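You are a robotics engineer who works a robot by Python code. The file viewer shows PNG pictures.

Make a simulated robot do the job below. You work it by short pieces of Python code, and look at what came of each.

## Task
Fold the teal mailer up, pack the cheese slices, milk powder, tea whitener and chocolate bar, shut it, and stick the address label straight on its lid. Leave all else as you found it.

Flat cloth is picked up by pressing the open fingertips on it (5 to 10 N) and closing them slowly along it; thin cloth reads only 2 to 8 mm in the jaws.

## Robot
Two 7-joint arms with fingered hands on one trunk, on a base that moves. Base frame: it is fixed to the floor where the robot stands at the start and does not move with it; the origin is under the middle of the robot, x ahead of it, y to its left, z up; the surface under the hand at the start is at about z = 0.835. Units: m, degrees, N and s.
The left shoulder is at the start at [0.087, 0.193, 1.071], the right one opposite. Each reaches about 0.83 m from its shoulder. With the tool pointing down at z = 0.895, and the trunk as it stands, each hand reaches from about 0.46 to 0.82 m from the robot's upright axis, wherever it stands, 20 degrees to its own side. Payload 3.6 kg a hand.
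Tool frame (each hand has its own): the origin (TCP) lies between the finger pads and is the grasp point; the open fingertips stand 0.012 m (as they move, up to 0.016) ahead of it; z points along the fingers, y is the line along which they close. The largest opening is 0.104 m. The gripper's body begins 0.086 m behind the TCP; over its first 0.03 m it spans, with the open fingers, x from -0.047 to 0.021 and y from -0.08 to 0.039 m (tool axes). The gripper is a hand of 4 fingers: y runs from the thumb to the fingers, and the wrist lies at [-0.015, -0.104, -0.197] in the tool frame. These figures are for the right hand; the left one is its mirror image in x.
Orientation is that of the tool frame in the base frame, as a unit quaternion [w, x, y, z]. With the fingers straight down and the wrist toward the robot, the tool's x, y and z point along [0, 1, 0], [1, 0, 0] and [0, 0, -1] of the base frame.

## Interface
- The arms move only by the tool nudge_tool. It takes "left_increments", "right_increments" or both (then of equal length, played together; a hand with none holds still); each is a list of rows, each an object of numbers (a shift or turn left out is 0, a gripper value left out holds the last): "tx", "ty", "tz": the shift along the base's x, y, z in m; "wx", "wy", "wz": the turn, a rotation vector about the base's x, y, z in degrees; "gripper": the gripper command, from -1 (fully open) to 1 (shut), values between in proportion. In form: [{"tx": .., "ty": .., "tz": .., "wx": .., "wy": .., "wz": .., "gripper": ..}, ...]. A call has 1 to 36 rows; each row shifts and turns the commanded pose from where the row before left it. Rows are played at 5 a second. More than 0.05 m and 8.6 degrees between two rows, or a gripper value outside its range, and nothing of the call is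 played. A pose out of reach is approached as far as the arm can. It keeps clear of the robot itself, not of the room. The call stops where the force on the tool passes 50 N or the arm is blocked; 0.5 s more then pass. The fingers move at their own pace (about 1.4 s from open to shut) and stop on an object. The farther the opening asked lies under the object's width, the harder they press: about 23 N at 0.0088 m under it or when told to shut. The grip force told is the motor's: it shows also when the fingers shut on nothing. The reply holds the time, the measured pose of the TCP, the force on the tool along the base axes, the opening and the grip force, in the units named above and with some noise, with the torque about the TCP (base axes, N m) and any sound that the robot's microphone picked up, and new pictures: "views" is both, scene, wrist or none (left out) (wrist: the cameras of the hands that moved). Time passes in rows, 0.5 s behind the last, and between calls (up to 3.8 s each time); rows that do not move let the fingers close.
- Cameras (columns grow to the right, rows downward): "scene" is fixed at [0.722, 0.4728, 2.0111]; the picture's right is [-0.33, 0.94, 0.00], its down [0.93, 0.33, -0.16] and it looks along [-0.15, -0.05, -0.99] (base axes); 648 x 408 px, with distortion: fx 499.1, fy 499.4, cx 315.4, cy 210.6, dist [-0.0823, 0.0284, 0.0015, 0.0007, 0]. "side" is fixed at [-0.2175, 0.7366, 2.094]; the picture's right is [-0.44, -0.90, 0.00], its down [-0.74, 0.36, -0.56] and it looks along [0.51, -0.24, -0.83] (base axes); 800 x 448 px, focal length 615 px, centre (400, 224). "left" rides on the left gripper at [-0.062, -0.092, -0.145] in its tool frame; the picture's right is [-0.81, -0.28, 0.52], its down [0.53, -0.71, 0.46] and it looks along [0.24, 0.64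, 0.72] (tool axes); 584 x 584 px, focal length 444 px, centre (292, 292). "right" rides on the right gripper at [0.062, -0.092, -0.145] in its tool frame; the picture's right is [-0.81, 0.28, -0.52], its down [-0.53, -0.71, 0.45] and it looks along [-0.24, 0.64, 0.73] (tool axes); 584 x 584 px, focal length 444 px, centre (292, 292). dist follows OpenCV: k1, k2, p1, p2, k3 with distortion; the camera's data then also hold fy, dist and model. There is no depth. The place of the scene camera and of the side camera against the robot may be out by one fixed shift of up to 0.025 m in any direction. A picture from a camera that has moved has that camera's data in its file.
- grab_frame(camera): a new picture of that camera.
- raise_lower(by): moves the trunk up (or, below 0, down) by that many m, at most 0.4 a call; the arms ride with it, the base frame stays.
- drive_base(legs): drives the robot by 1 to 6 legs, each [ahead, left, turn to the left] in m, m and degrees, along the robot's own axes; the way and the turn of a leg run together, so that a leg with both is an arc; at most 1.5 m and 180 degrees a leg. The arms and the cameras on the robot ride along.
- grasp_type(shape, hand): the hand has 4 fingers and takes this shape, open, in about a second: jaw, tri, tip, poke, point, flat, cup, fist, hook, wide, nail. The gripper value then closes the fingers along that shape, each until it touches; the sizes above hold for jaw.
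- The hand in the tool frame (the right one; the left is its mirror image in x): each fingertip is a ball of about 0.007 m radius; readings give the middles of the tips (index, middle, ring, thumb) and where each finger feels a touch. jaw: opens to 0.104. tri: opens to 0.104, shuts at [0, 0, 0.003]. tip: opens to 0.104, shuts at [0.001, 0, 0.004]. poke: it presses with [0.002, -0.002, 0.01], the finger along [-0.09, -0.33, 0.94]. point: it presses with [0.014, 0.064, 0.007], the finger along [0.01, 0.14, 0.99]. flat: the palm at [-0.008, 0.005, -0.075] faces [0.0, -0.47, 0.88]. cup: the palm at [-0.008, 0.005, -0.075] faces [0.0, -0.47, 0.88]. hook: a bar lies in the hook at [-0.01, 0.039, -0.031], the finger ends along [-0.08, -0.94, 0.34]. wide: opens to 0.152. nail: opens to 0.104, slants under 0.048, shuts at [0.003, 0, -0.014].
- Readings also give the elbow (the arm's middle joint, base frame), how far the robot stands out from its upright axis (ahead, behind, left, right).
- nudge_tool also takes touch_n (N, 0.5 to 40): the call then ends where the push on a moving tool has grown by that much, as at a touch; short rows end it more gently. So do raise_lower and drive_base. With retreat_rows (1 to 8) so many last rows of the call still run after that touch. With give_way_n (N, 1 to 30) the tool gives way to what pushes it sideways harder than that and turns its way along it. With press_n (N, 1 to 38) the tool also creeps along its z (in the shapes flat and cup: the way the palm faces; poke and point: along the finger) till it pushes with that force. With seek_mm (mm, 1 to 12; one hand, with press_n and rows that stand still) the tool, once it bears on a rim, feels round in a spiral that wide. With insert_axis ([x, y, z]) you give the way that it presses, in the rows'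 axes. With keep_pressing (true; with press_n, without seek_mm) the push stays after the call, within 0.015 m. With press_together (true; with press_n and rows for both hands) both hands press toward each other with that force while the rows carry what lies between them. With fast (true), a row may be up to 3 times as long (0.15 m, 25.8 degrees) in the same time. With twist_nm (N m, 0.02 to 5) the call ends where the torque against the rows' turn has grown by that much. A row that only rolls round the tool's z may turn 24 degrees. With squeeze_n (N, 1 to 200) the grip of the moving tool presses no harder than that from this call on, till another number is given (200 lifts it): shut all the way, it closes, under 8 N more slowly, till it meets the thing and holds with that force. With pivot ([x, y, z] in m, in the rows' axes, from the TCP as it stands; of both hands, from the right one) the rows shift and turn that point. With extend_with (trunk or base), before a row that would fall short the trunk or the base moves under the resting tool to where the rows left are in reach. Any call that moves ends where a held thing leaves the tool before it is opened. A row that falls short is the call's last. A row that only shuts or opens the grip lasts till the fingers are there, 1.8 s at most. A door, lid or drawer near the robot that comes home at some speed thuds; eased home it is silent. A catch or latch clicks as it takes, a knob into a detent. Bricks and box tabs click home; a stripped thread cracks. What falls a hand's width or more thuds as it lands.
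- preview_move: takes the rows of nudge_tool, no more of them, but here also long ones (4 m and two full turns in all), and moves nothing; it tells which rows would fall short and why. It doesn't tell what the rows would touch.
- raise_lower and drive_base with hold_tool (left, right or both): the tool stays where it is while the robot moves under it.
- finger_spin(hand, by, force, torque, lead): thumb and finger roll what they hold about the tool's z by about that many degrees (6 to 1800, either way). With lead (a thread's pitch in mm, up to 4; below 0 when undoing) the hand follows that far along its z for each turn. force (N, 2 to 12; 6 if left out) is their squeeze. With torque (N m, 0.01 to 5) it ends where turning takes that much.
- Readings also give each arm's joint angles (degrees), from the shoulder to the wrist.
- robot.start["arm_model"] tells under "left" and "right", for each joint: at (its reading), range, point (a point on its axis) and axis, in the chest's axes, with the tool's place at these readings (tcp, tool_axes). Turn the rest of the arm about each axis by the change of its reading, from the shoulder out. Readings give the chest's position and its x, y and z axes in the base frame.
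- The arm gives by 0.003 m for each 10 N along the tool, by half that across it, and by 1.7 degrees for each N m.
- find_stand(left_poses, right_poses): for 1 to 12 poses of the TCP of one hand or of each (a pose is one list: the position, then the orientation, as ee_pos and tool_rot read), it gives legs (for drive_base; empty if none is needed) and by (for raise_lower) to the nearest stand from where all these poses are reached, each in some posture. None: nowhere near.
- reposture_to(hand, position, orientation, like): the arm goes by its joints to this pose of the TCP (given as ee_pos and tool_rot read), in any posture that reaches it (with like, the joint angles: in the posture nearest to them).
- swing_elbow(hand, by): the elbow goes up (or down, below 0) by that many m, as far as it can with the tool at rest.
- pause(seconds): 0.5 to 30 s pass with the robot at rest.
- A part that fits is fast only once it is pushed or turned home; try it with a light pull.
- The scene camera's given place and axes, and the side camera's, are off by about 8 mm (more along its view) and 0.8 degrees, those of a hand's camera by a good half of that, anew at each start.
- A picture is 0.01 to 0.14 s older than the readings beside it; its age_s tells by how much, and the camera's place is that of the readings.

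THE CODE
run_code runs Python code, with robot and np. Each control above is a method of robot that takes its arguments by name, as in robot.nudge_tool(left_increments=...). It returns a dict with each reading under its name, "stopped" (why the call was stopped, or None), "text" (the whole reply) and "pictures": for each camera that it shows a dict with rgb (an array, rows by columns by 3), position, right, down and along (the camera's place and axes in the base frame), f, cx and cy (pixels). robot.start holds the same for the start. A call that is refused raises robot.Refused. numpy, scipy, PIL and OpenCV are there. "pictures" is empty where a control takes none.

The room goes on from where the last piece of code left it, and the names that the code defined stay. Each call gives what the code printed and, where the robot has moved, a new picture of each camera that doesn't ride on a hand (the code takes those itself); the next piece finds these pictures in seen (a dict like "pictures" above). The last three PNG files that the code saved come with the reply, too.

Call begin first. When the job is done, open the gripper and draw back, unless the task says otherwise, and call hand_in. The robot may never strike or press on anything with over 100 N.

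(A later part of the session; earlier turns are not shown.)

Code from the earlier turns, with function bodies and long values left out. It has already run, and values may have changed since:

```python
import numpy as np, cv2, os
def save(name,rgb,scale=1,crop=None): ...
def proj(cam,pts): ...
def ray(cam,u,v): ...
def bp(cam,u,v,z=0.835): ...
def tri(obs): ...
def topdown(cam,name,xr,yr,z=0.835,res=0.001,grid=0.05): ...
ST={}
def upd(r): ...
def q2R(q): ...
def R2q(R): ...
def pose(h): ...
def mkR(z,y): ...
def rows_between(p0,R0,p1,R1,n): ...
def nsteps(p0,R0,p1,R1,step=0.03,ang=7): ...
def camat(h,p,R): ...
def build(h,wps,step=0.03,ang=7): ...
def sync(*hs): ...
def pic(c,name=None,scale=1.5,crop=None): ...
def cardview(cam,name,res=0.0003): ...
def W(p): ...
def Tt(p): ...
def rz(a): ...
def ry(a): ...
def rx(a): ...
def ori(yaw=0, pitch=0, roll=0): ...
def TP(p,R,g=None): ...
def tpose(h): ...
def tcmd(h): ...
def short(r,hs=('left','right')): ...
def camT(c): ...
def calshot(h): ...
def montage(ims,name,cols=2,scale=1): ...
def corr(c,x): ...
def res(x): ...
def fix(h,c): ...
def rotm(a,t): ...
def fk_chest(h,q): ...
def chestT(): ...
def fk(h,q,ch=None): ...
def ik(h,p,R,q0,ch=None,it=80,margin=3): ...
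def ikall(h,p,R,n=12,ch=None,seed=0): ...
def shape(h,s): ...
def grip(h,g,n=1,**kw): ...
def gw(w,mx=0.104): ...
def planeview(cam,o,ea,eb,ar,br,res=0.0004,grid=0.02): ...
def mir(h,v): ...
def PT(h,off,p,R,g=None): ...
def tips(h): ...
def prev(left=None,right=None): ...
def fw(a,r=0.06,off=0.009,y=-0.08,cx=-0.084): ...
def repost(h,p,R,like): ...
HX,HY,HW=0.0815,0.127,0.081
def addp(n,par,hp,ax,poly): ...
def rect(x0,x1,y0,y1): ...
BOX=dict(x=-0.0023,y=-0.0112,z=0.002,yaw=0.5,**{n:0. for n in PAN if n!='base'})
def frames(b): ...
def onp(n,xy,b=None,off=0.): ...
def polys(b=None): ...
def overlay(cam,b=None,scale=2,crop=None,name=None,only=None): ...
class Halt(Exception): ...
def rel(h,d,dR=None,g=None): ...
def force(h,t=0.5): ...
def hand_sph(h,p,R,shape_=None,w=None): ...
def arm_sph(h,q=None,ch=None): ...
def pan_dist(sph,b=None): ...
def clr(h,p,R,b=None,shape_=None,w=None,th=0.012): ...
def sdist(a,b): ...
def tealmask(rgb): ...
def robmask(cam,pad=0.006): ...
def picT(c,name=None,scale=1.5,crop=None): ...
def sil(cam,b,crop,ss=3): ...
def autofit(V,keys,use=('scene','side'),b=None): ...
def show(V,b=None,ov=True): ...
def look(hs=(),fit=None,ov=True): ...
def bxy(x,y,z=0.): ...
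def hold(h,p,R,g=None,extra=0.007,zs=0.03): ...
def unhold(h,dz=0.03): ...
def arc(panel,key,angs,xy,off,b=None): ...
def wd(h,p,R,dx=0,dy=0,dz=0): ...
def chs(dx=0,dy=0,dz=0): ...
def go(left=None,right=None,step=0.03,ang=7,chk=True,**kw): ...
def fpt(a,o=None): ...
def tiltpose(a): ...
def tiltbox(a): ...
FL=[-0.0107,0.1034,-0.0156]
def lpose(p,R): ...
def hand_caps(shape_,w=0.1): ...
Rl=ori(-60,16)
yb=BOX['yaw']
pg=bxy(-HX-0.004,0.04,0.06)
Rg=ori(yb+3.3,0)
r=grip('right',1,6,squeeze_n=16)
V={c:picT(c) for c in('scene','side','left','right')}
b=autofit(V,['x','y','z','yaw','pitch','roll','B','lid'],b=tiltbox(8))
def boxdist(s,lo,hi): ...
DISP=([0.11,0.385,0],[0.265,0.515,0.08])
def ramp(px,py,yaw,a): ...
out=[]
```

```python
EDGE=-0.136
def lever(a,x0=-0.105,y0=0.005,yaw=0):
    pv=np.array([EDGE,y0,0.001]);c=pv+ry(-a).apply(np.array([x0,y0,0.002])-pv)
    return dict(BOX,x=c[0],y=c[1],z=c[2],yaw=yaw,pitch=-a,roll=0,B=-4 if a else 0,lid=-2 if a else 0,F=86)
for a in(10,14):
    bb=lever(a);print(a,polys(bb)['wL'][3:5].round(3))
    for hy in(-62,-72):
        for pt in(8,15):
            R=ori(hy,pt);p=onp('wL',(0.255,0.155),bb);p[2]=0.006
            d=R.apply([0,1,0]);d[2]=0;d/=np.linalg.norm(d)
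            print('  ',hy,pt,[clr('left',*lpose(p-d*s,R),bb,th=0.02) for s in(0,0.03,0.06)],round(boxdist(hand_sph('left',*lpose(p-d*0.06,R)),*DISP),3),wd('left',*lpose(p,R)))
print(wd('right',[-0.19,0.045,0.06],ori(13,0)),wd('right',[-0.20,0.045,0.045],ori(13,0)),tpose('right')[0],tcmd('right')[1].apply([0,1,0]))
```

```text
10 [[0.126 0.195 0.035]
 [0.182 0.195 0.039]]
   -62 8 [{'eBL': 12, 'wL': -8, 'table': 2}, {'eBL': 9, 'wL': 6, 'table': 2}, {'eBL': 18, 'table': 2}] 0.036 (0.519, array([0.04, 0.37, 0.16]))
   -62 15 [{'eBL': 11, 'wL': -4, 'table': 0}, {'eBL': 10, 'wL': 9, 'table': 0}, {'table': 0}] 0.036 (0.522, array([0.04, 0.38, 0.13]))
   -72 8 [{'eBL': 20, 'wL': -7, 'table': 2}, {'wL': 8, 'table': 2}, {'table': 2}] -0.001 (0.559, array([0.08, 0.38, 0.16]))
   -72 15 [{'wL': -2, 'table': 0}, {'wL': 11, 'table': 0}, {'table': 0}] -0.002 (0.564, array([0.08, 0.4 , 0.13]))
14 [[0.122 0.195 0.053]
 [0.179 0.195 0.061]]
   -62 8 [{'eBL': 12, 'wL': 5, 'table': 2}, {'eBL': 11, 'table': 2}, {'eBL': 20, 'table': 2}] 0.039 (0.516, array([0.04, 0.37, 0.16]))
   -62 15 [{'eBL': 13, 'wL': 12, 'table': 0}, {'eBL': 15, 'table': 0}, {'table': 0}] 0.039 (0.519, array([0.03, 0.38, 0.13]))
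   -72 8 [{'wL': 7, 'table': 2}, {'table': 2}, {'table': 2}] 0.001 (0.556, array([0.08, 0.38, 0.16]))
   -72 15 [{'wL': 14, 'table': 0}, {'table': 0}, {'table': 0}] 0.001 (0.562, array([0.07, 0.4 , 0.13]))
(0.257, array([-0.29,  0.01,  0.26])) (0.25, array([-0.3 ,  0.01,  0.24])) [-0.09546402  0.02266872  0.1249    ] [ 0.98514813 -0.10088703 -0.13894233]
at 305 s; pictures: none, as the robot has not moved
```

```python
go(left=[PT('left',FL,[0.24,0.17,0.06],ori(-60,10)),PT('left',FL,[0.2,0.2,0.15],ori(-60,10))],step=0.02)
r=upd(robot.drive_base(legs=[[-0.035,0,0]]));short(r);sync()
p,R=tcmd('right')
go(right=[TP(p+[-0.01,0.01,-0.01],rz(8)*R),TP(p+[-0.025,0.02,-0.03],rz(19)*R)],step=0.006,ang=2,still=3)
V={c:picT(c) for c in('scene','side','right')}
b=autofit(V,['x','y','z','yaw','pitch','roll','B','lid'],b=dict(b,x=-0.075,y=0.0,z=0.03,yaw=-2,roll=0,pitch=5));show(V,b)
```

```text
t=307.8 stopped=None
  left T=[0.1417 0.28   0.1171] F=[ 0.5 -0.2  0.3] w=0.0959 gf=0.1
  # right_touch: [[0.0078, 0.0, 0.0057], [-0.0105, -0.0015, 0.0031], [-0.027, -0.003, 0.0001], [0.0015, -0.0039, 0.003]]
t=309.0 stopped=None
  left T=[0.1052 0.2801 0.1179] F=[-0.6 -0.9 -0.3] w=0.0959 gf=0.0
  right T=[-0.1319  0.0231  0.1267] F=[ 0.6  0.1 -0.8] w=0.0000 gf=15.7
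  # right_touch: [[0.008, -0.0004, 0.0044], [-0.0104, -0.0014, 0.0029], [-0.0269, -0.0028, 0.0015], [0.0004, -0.003, 0.003]]
t=311.6 stopped=None
  right T=[-0.1548  0.0423  0.0966] F=[-0.  -0.1 -0.2] w=0.0000 gf=15.8
  # right_touch: [[0.005, 0.0006, 0.0053], [-0.0098, -0.0017, 0.0033], [-0.0268, -0.0044, 0.0006], [-0.0008, -0.0036, 0.0029]]
{'x': -0.0763, 'y': 0.0137, 'z': 0.0286, 'yaw': 7.2864, 'pitch': 4.6056, 'roll': 0.5007, 'B': -6.3589, 'lid': 10.1145}
at 312 s; pictures: scene, side, fixed.png, hands.png
```

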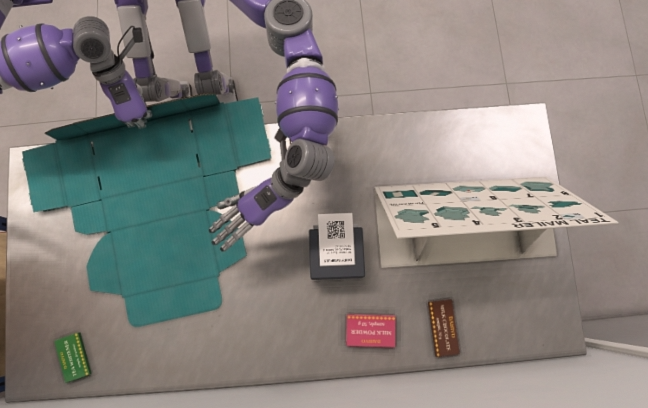

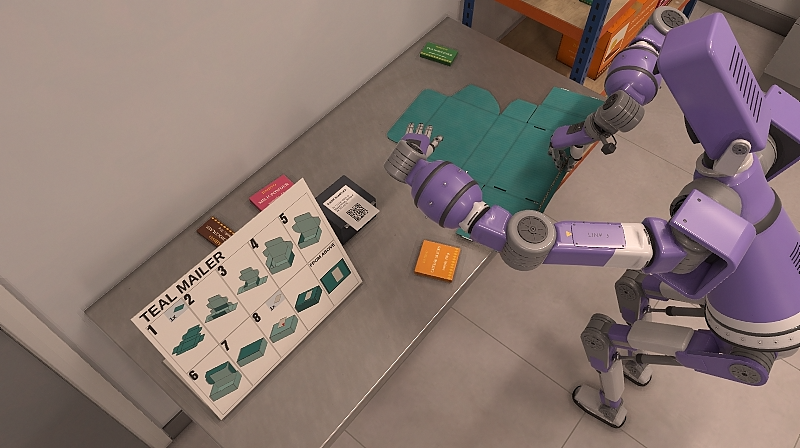

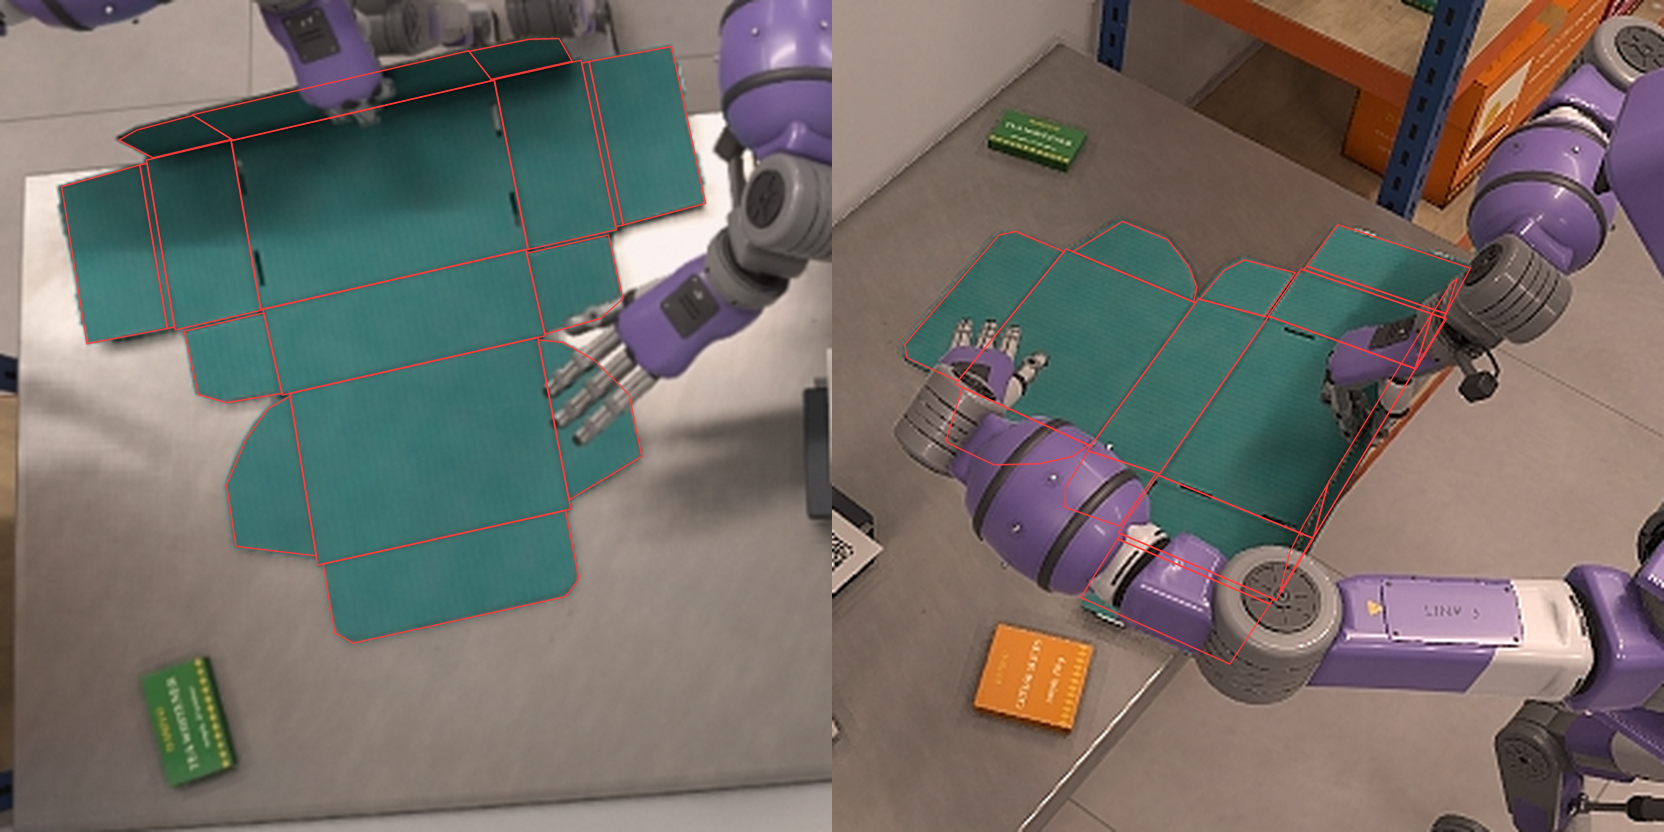

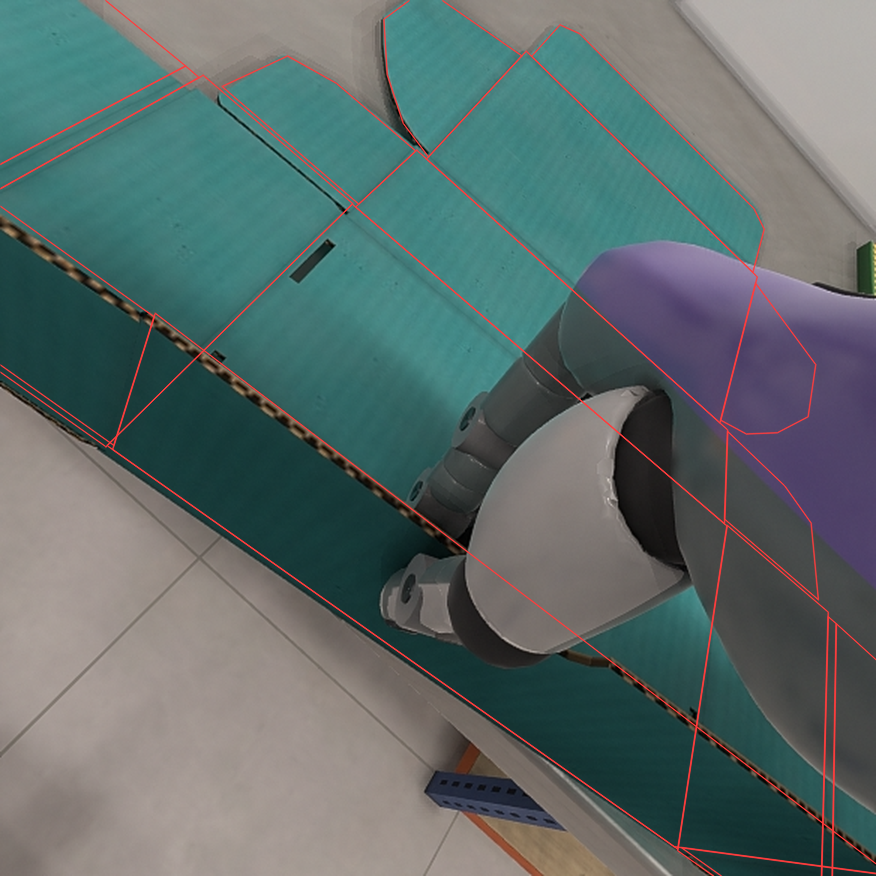

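```python
go(right=[TP([-0.175,0.04,0.08],ori(8,-3)),TP([-0.192,0.036,0.0615],ori(7,0))],step=0.005,ang=2,still=3)
V={c:picT(c) for c in('scene','side','right')}
b=autofit(V,['x','y','yaw','F'],b=dict(BOX,x=-0.105,y=0.0,z=0.002,yaw=2,roll=0,pitch=0,B=0,lid=0,F=86));show(V,b);BOX.update(b)
```

```text
t=314.5 stopped=None
  right T=[-0.1911  0.0354  0.0603] F=[ 0.2 -0.1  1. ] w=0.0000 gf=16.2
  # right_touch: [[0.0094, -0.0017, 0.0034], [-0.0098, -0.0016, 0.0028], [-0.0279, -0.003, 0.0009], [0.0001, -0.0049, 0.0034]]
{'x': -0.1066, 'y': 0.004, 'yaw': 4.6134, 'F': 85.7862}
at 315 s; pictures: scene, side, fixed.png, hands.png
```

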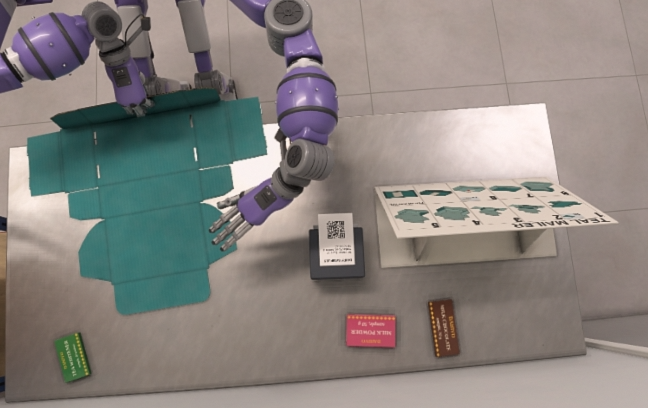

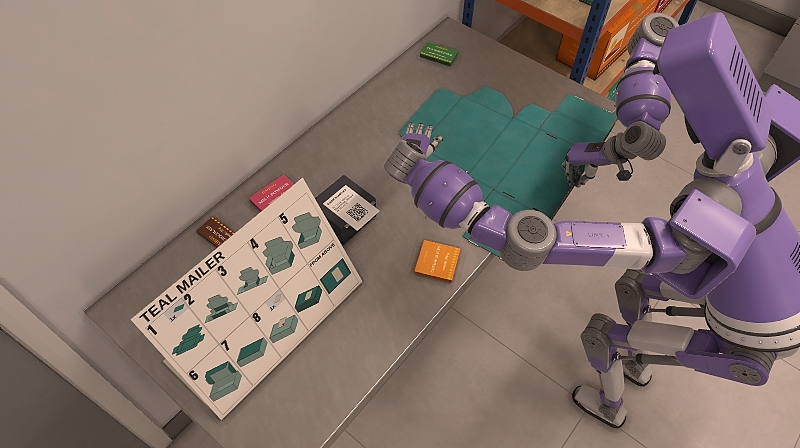

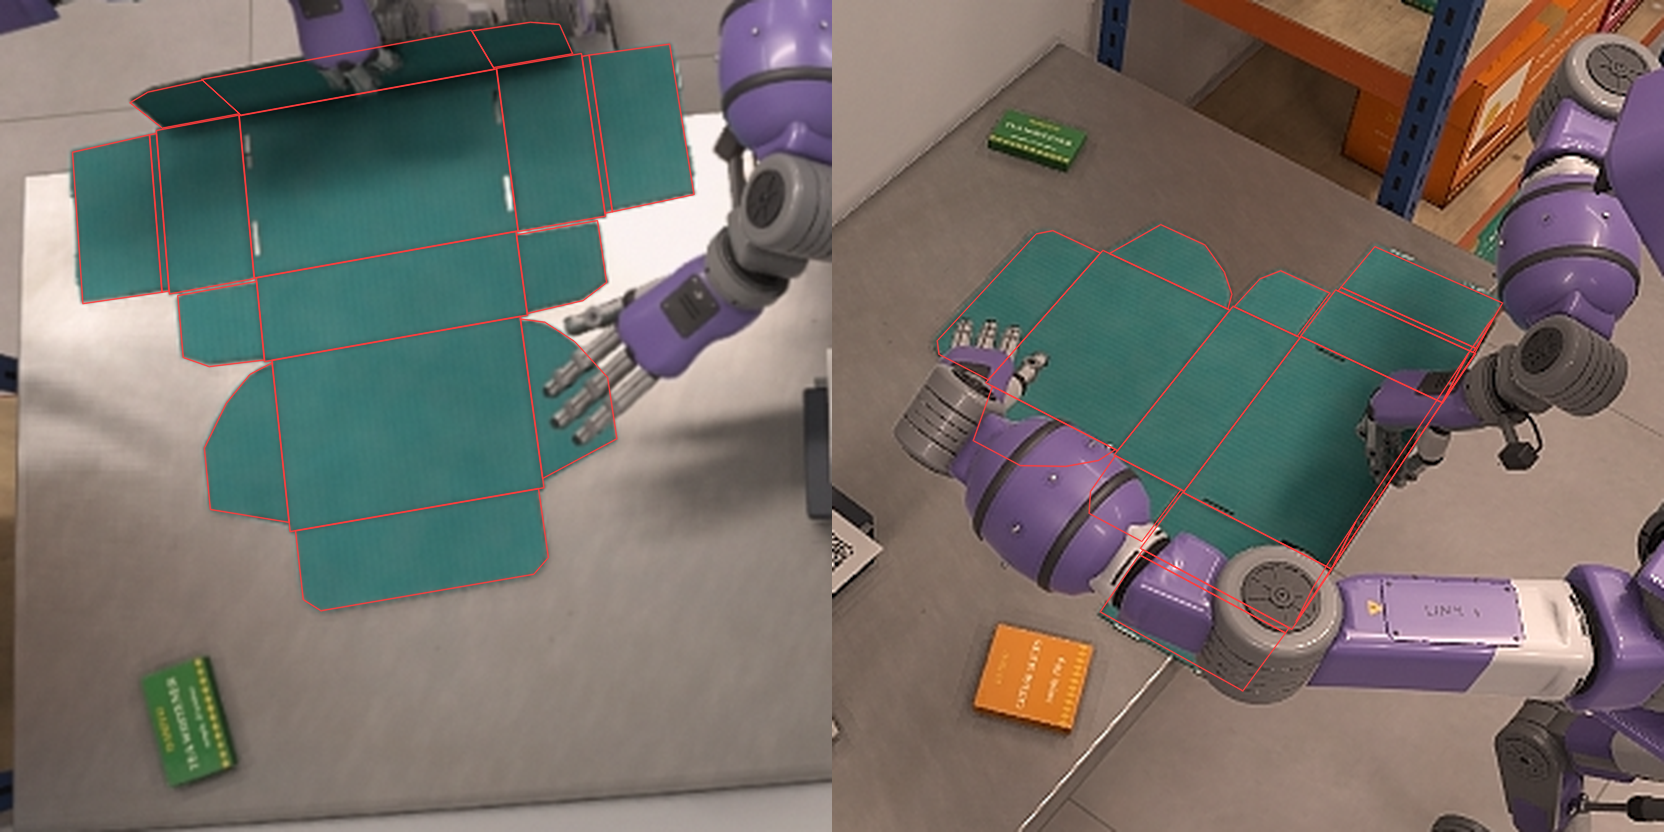

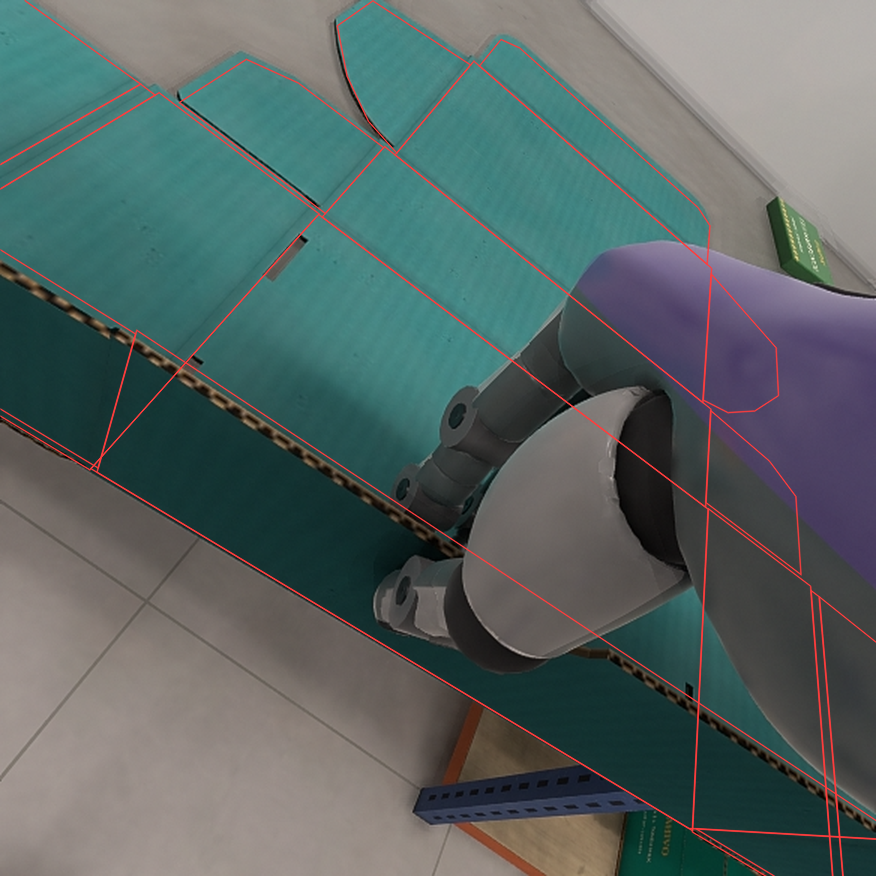

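```python
Rl=ori(-60,14);dl=rz(-60).apply([1,0,0])
pin=onp('wL',(0.255,0.153));pin[2]=0.007
ps=pin-dl*0.07;print(pin,ps,clr('left',*lpose(ps,Rl),th=0.02),boxdist(hand_sph('left',*lpose(ps,Rl)),*DISP))
go(left=[PT('left',FL,ps+[0,0,0.09],Rl),PT('left',FL,ps+[0,0,0.006],Rl)],step=0.02)
p0,R0=tcmd('right');pv=np.array([EDGE,0,0.001])
def levp(a,dz=0): return TP(pv+ry(-a).apply(p0-pv)+[0,0,-dz],R0)
go(right=[levp(3,0.002),levp(7,0.002),levp(11,0.002),levp(14,0.002)],step=0.003,still=3)
V={c:picT(c) for c in('scene','side','left','right')}
b=autofit(V,['x','y','z','yaw','pitch','B','lid'],b=lever(13,BOX['x'],BOX['y'],BOX['yaw']));show(V,b)
print(polys(b)['wL'].round(3))
```

```text
[0.13526947 0.17703852 0.007     ] [0.10026947 0.23766029 0.007     ] {'table': 2} 0.05001684543162259
t=316.9 stopped=None
  left T=[ 0.0428  0.3155 -0.0278] F=[-0.4 -0.3 -0.2] w=0.0959 gf=0.0
  # right_touch: [[0.0047, -0.0013, 0.004], [-0.0097, -0.0019, 0.0018], [-0.0259, -0.0039, 0.0002], [0.002, -0.0041, 0.0032]]
t=319.2 stopped=None
  right T=[-0.2041  0.0344  0.0446] F=[0.1 0.2 3.3] w=0.0000 gf=16.1
  # right_touch: [[0.0057, -0.0005, 0.0057], [-0.0107, -0.0023, 0.0027], [-0.0272, -0.0036, 0.0006], [-0.0001, -0.0039, 0.0015]]
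{'x': -0.1132, 'y': -0.0013, 'z': 0.0071, 'yaw': 1.2262, 'pitch': -13.1099, 'B': 2.5598, 'lid': -2.9931}
[[0.044 0.12  0.048]
 [0.05  0.142 0.05 ]
 [0.072 0.168 0.055]
 [0.109 0.193 0.063]
 [0.164 0.195 0.075]
 [0.189 0.123 0.081]]
at 319 s; pictures: scene, side, fixed.png, hands.png
```

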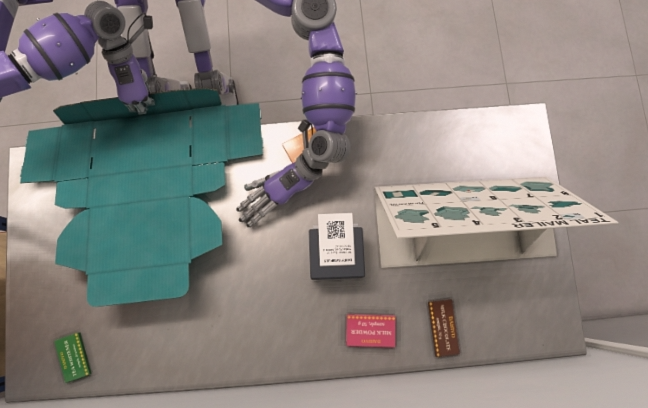

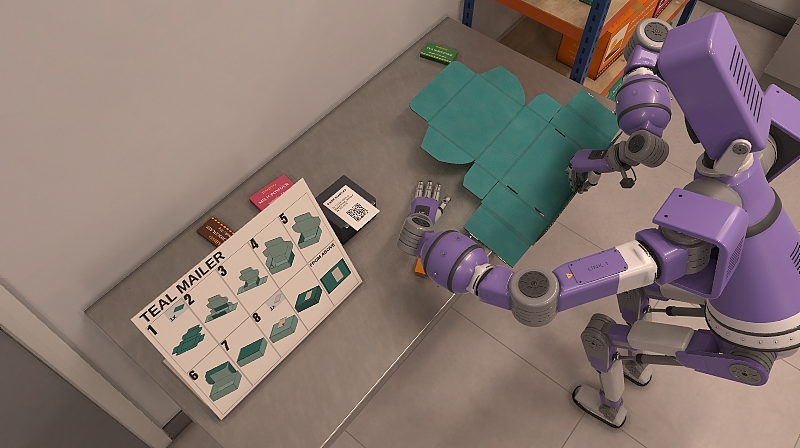

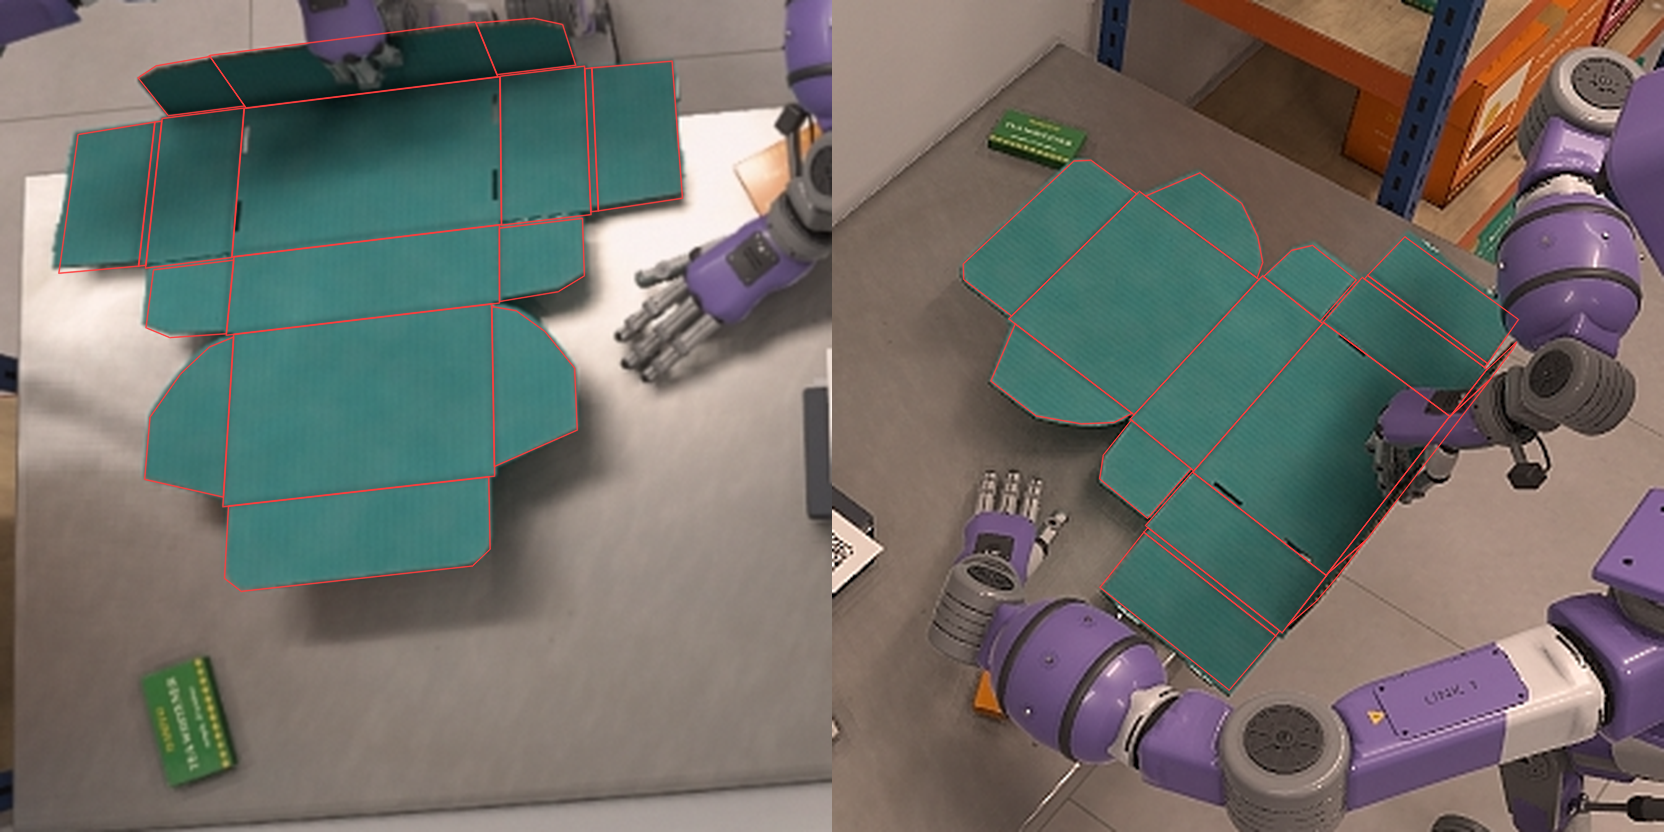

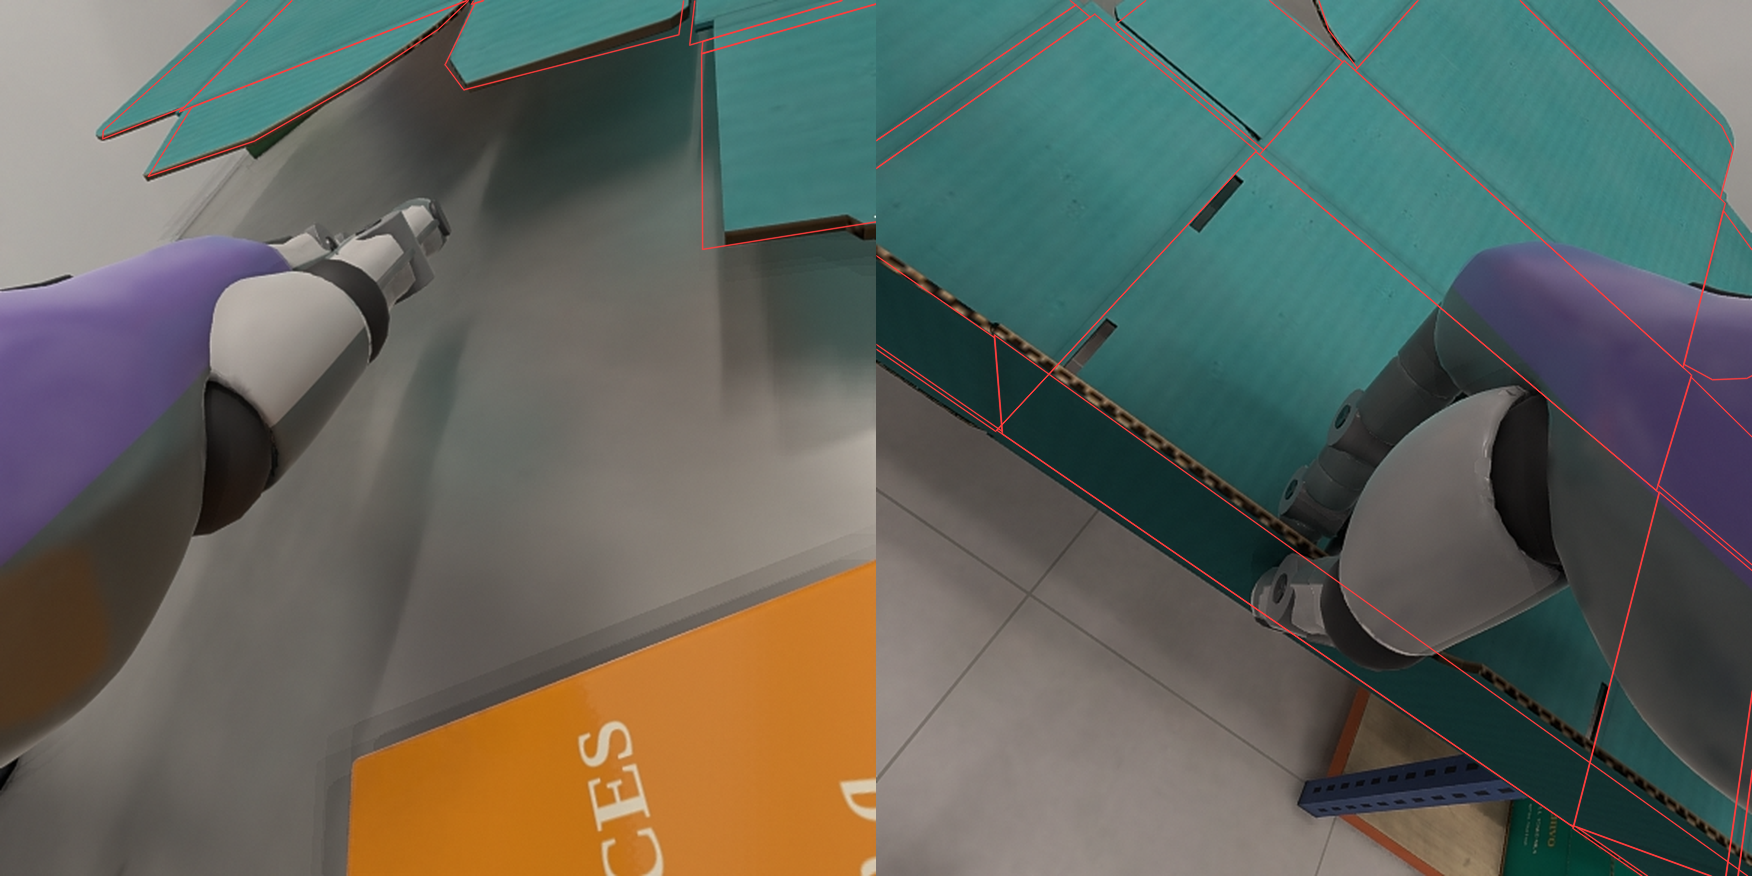

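```python
Rl=ori(-65,20)
for p in([0.125,0.2,0.018],[0.135,0.17,0.018],[0.142,0.148,0.018]): print(clr('left',*lpose(p,Rl),b,th=0.02),wd('left',*lpose(p,Rl)),round(boxdist(hand_sph('left',*lpose(p,Rl)),*DISP),3))
go(left=[PT('left',FL,[0.118,0.215,0.018],ori(-62,18)),PT('left',FL,[0.142,0.148,0.018],Rl)],step=0.01,still=2)
go(right=[levp(11,0.002),levp(7,0.001),levp(3,0),levp(0,-0.001)],step=0.003,still=3)
V={c:picT(c) for c in('scene','side','left','right')}
b=autofit(V,['x','y','z','yaw','pitch','B','lid','wL'],b=dict(BOX,B=8));show(V,b)
print(polys(b)['wL'].round(3),tips('left').round(3))
```

```text
{'table': 11} (0.567, array([0.02, 0.43, 0.12])) 0.028
{'wL': 19, 'table': 11} (0.564, array([0.03, 0.4 , 0.12])) 0.028
{'wL': 9, 'table': 11} (0.562, array([0.04, 0.38, 0.12])) 0.034
t=322.1 stopped=None
  left T=[ 0.094   0.2257 -0.0313] F=[-0.   0.1 -0.4] w=0.0959 gf=0.0
  # right_touch: [[0.0062, 0.0008, 0.0054], [-0.0111, -0.0019, 0.0031], [-0.0259, -0.0043, 0.001], [0.0004, -0.003, 0.0021]]
t=325.1 stopped=None
  right T=[-0.1917  0.0353  0.0616] F=[-0.3 -0.4 -0.1] w=0.0000 gf=15.5
  # left_touch: [[-0.0132, 0.0715, -0.0603], -, -, -]
  # right_touch: [[0.0055, 0.0002, 0.0033], [-0.0114, -0.0022, 0.0017], [-0.0261, -0.0038, 0.0005], [-0.0006, -0.0041, 0.0019]]
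{'x': -0.107, 'y': -0.0018, 'z': 0.0059, 'yaw': 0.544, 'pitch': -4.0681, 'B': 8.5833, 'lid': -4.4455, 'wL': 10.1986}
[[0.055 0.118 0.03 ]
 [0.061 0.139 0.035]
 [0.083 0.164 0.042]
 [0.119 0.189 0.052]
 [0.176 0.19  0.06 ]
 [0.202 0.119 0.051]] [[0.117 0.148 0.023]
 [0.144 0.147 0.02 ]
 [0.159 0.163 0.025]
 [0.074 0.175 0.032]]
at 325 s; pictures: scene, side, fixed.png, hands.png
```

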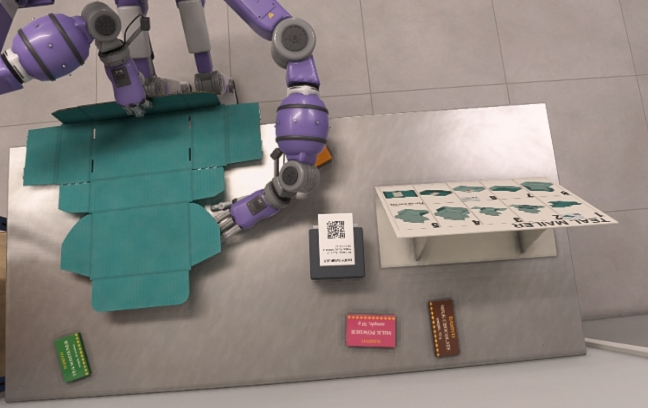

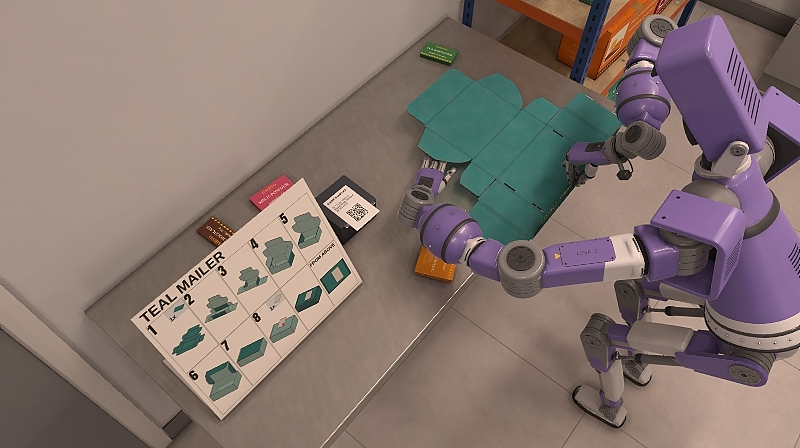

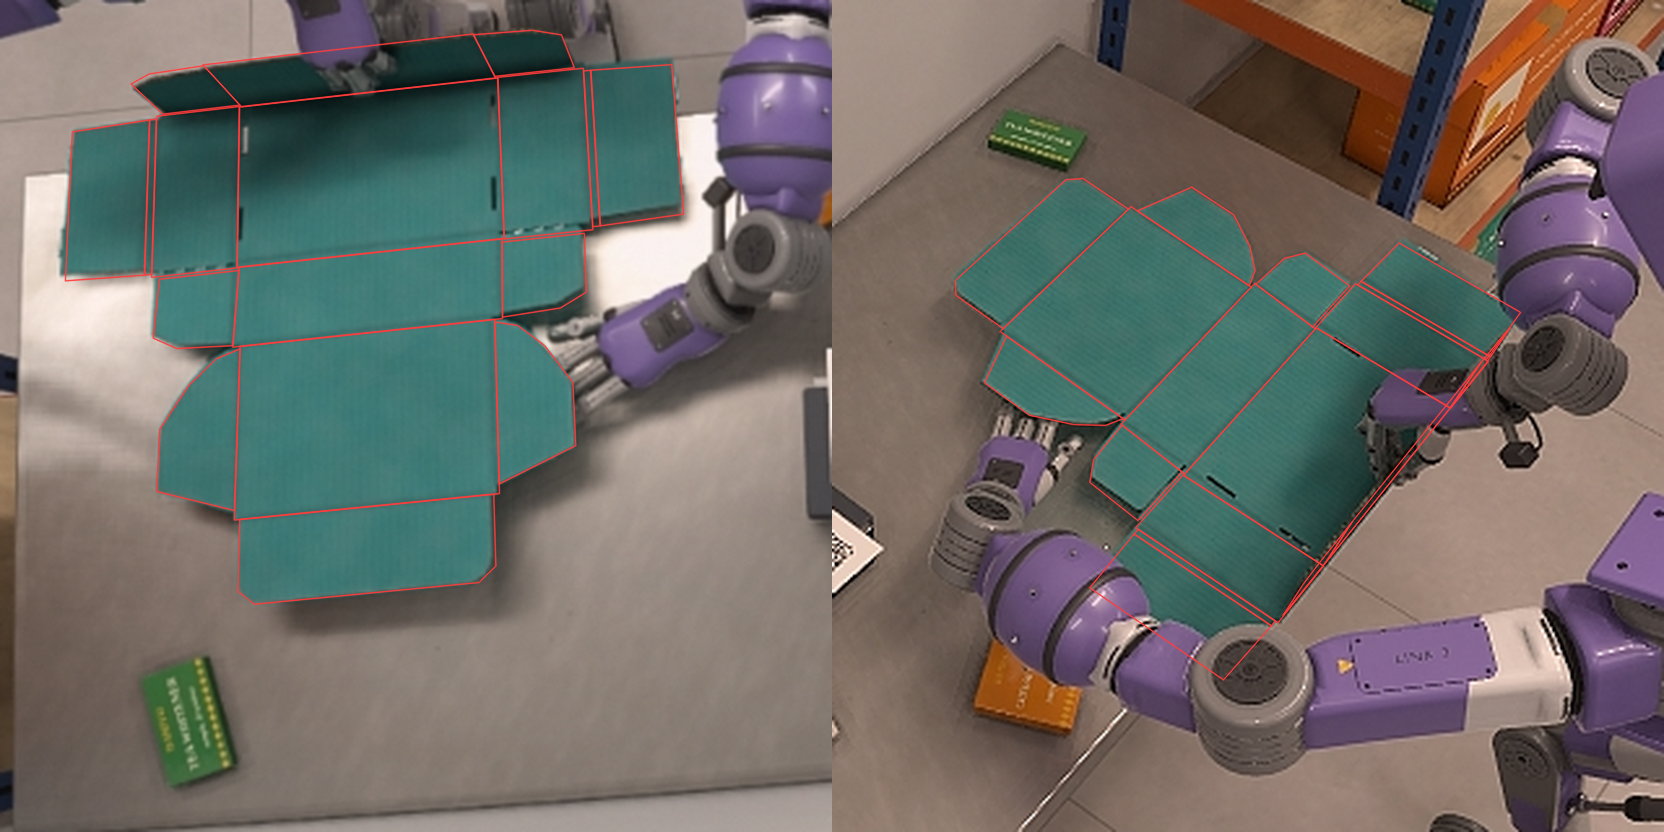

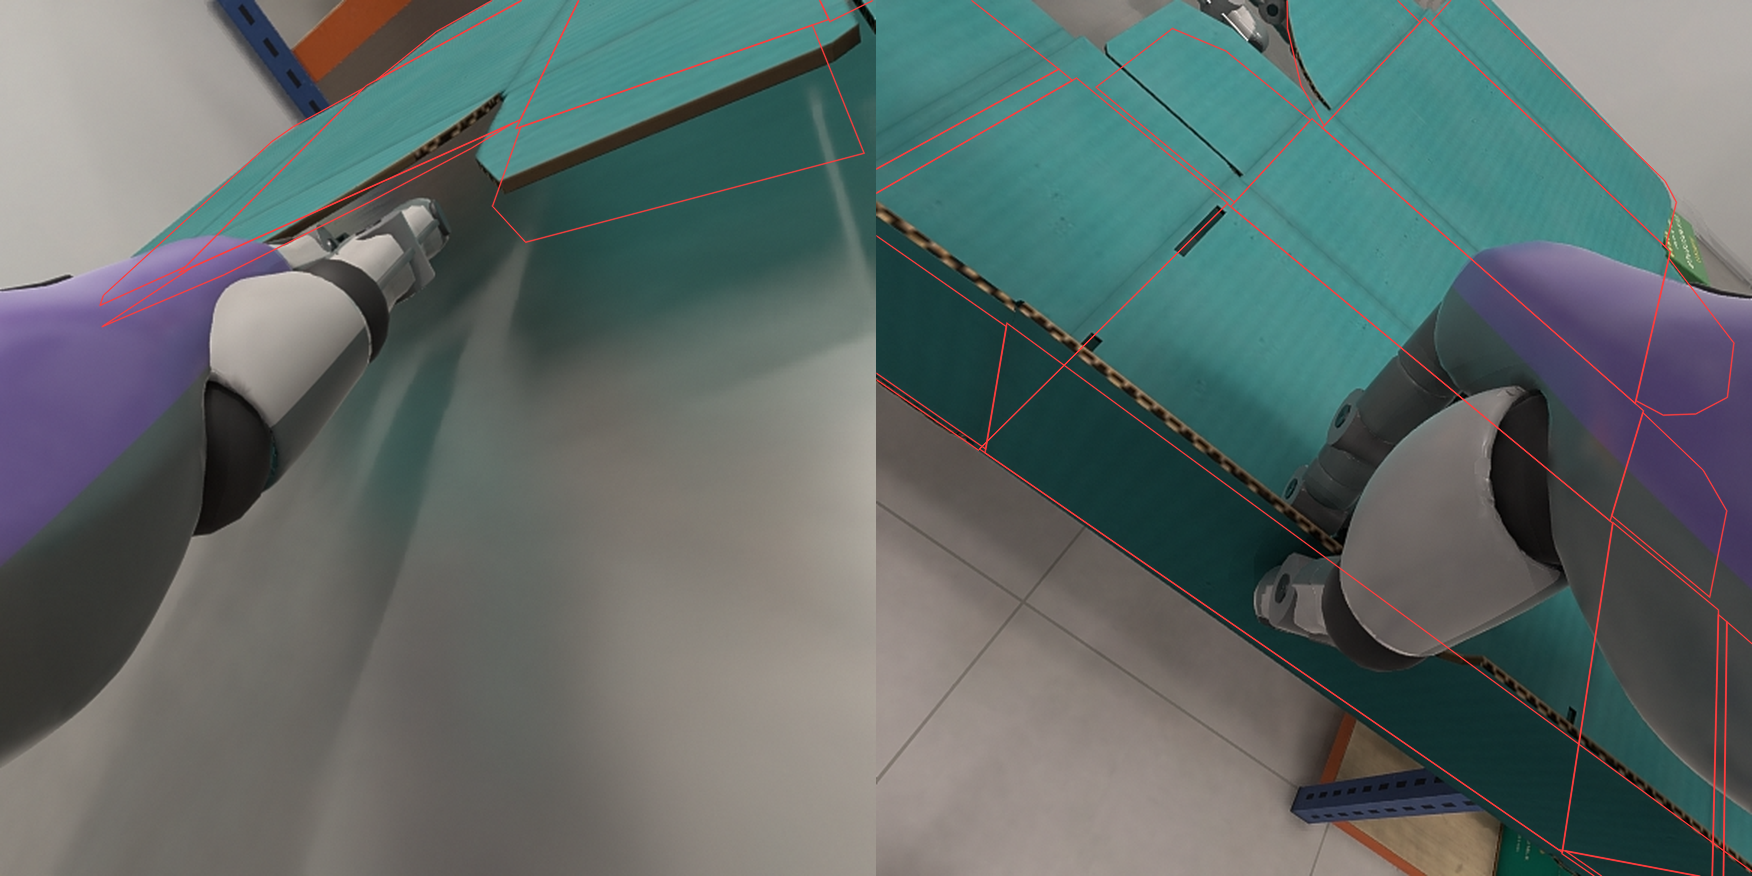

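```python
d=boxdist(hand_sph('left',*lpose([0.187,0.148,0.018],Rl)),*DISP);print(d)
assert d>0.008
go(right=rel('right',[0,0,0.004]),quiet=True)
r=upd(robot.drive_base(legs=[[0.045,0,0]]));short(r);sync()
go(right=rel('right',[0,0,-0.004]),quiet=True)
V={c:picT(c) for c in('scene','side','left','right')}
b=autofit(V,['x','y','z','yaw','pitch','roll','B'],b=dict(BOX,x=-0.062,pitch=-8,z=0.012,yaw=0.5,wL=2));show(V,b)
print(polys(b)['wL'].round(3),tips('left').round(3))
```

```text
0.0010215623684796116
Traceback (most recent call last):
  File "code51", line 3, in <module>
    assert d>0.008
           ^^^^^^^
AssertionError
at 325 s; pictures: none, as the robot has not moved
```

```python
Rl=ori(-56,20)
d=boxdist(hand_sph('left',*lpose([0.192,0.148,0.015],Rl)),*DISP);print(d)
assert d>0.012
go(left=PT('left',FL,[0.147,0.148,0.015],Rl),ang=2,right=rel('right',[0,0,0.004]),quiet=True)
r=upd(robot.drive_base(legs=[[0.045,0,0]]));short(r);sync()
go(right=rel('right',[0,0,-0.004]),quiet=True)
V={c:picT(c) for c in('scene','side','left','right')}
b=autofit(V,['x','y','z','yaw','pitch','roll','B'],b=dict(BOX,x=-0.062,pitch=-8,z=0.012,yaw=0.5,wL=2));show(V,b)
print(polys(b)['wL'].round(3),tips('left').round(3))
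```

```text
0.027751966310710217
t=327.8 stopped=None
  left T=[ 0.1318  0.2194 -0.0347] F=[-0.3  0.6 -1. ] w=0.0960 gf=0.1
  right T=[-0.1478  0.0355  0.0656] F=[-1.  -0.4  1. ] w=0.0000 gf=16.0
  # left_touch: [[-0.0127, 0.0781, -0.0545], -, -, -]
  # right_touch: [[0.006, 0.0011, 0.0047], [-0.0092, -0.0023, 0.0022], [-0.027, -0.0057, 0.0011], [-0.0016, -0.0039, 0.0019]]
{'x': -0.0626, 'y': -0.0081, 'z': 0.0073, 'yaw': -1.9196, 'pitch': -5.2023, 'roll': -0.0451, 'B': 2.7456}
[[0.105 0.104 0.026]
 [0.113 0.126 0.028]
 [0.136 0.15  0.032]
 [0.175 0.174 0.038]
 [0.231 0.172 0.046]
 [0.253 0.099 0.047]] [[0.168 0.146 0.019]
 [0.193 0.148 0.016]
 [0.206 0.167 0.021]
 [0.12  0.165 0.029]]
at 328 s; pictures: scene, side, fixed.png, hands.png
```

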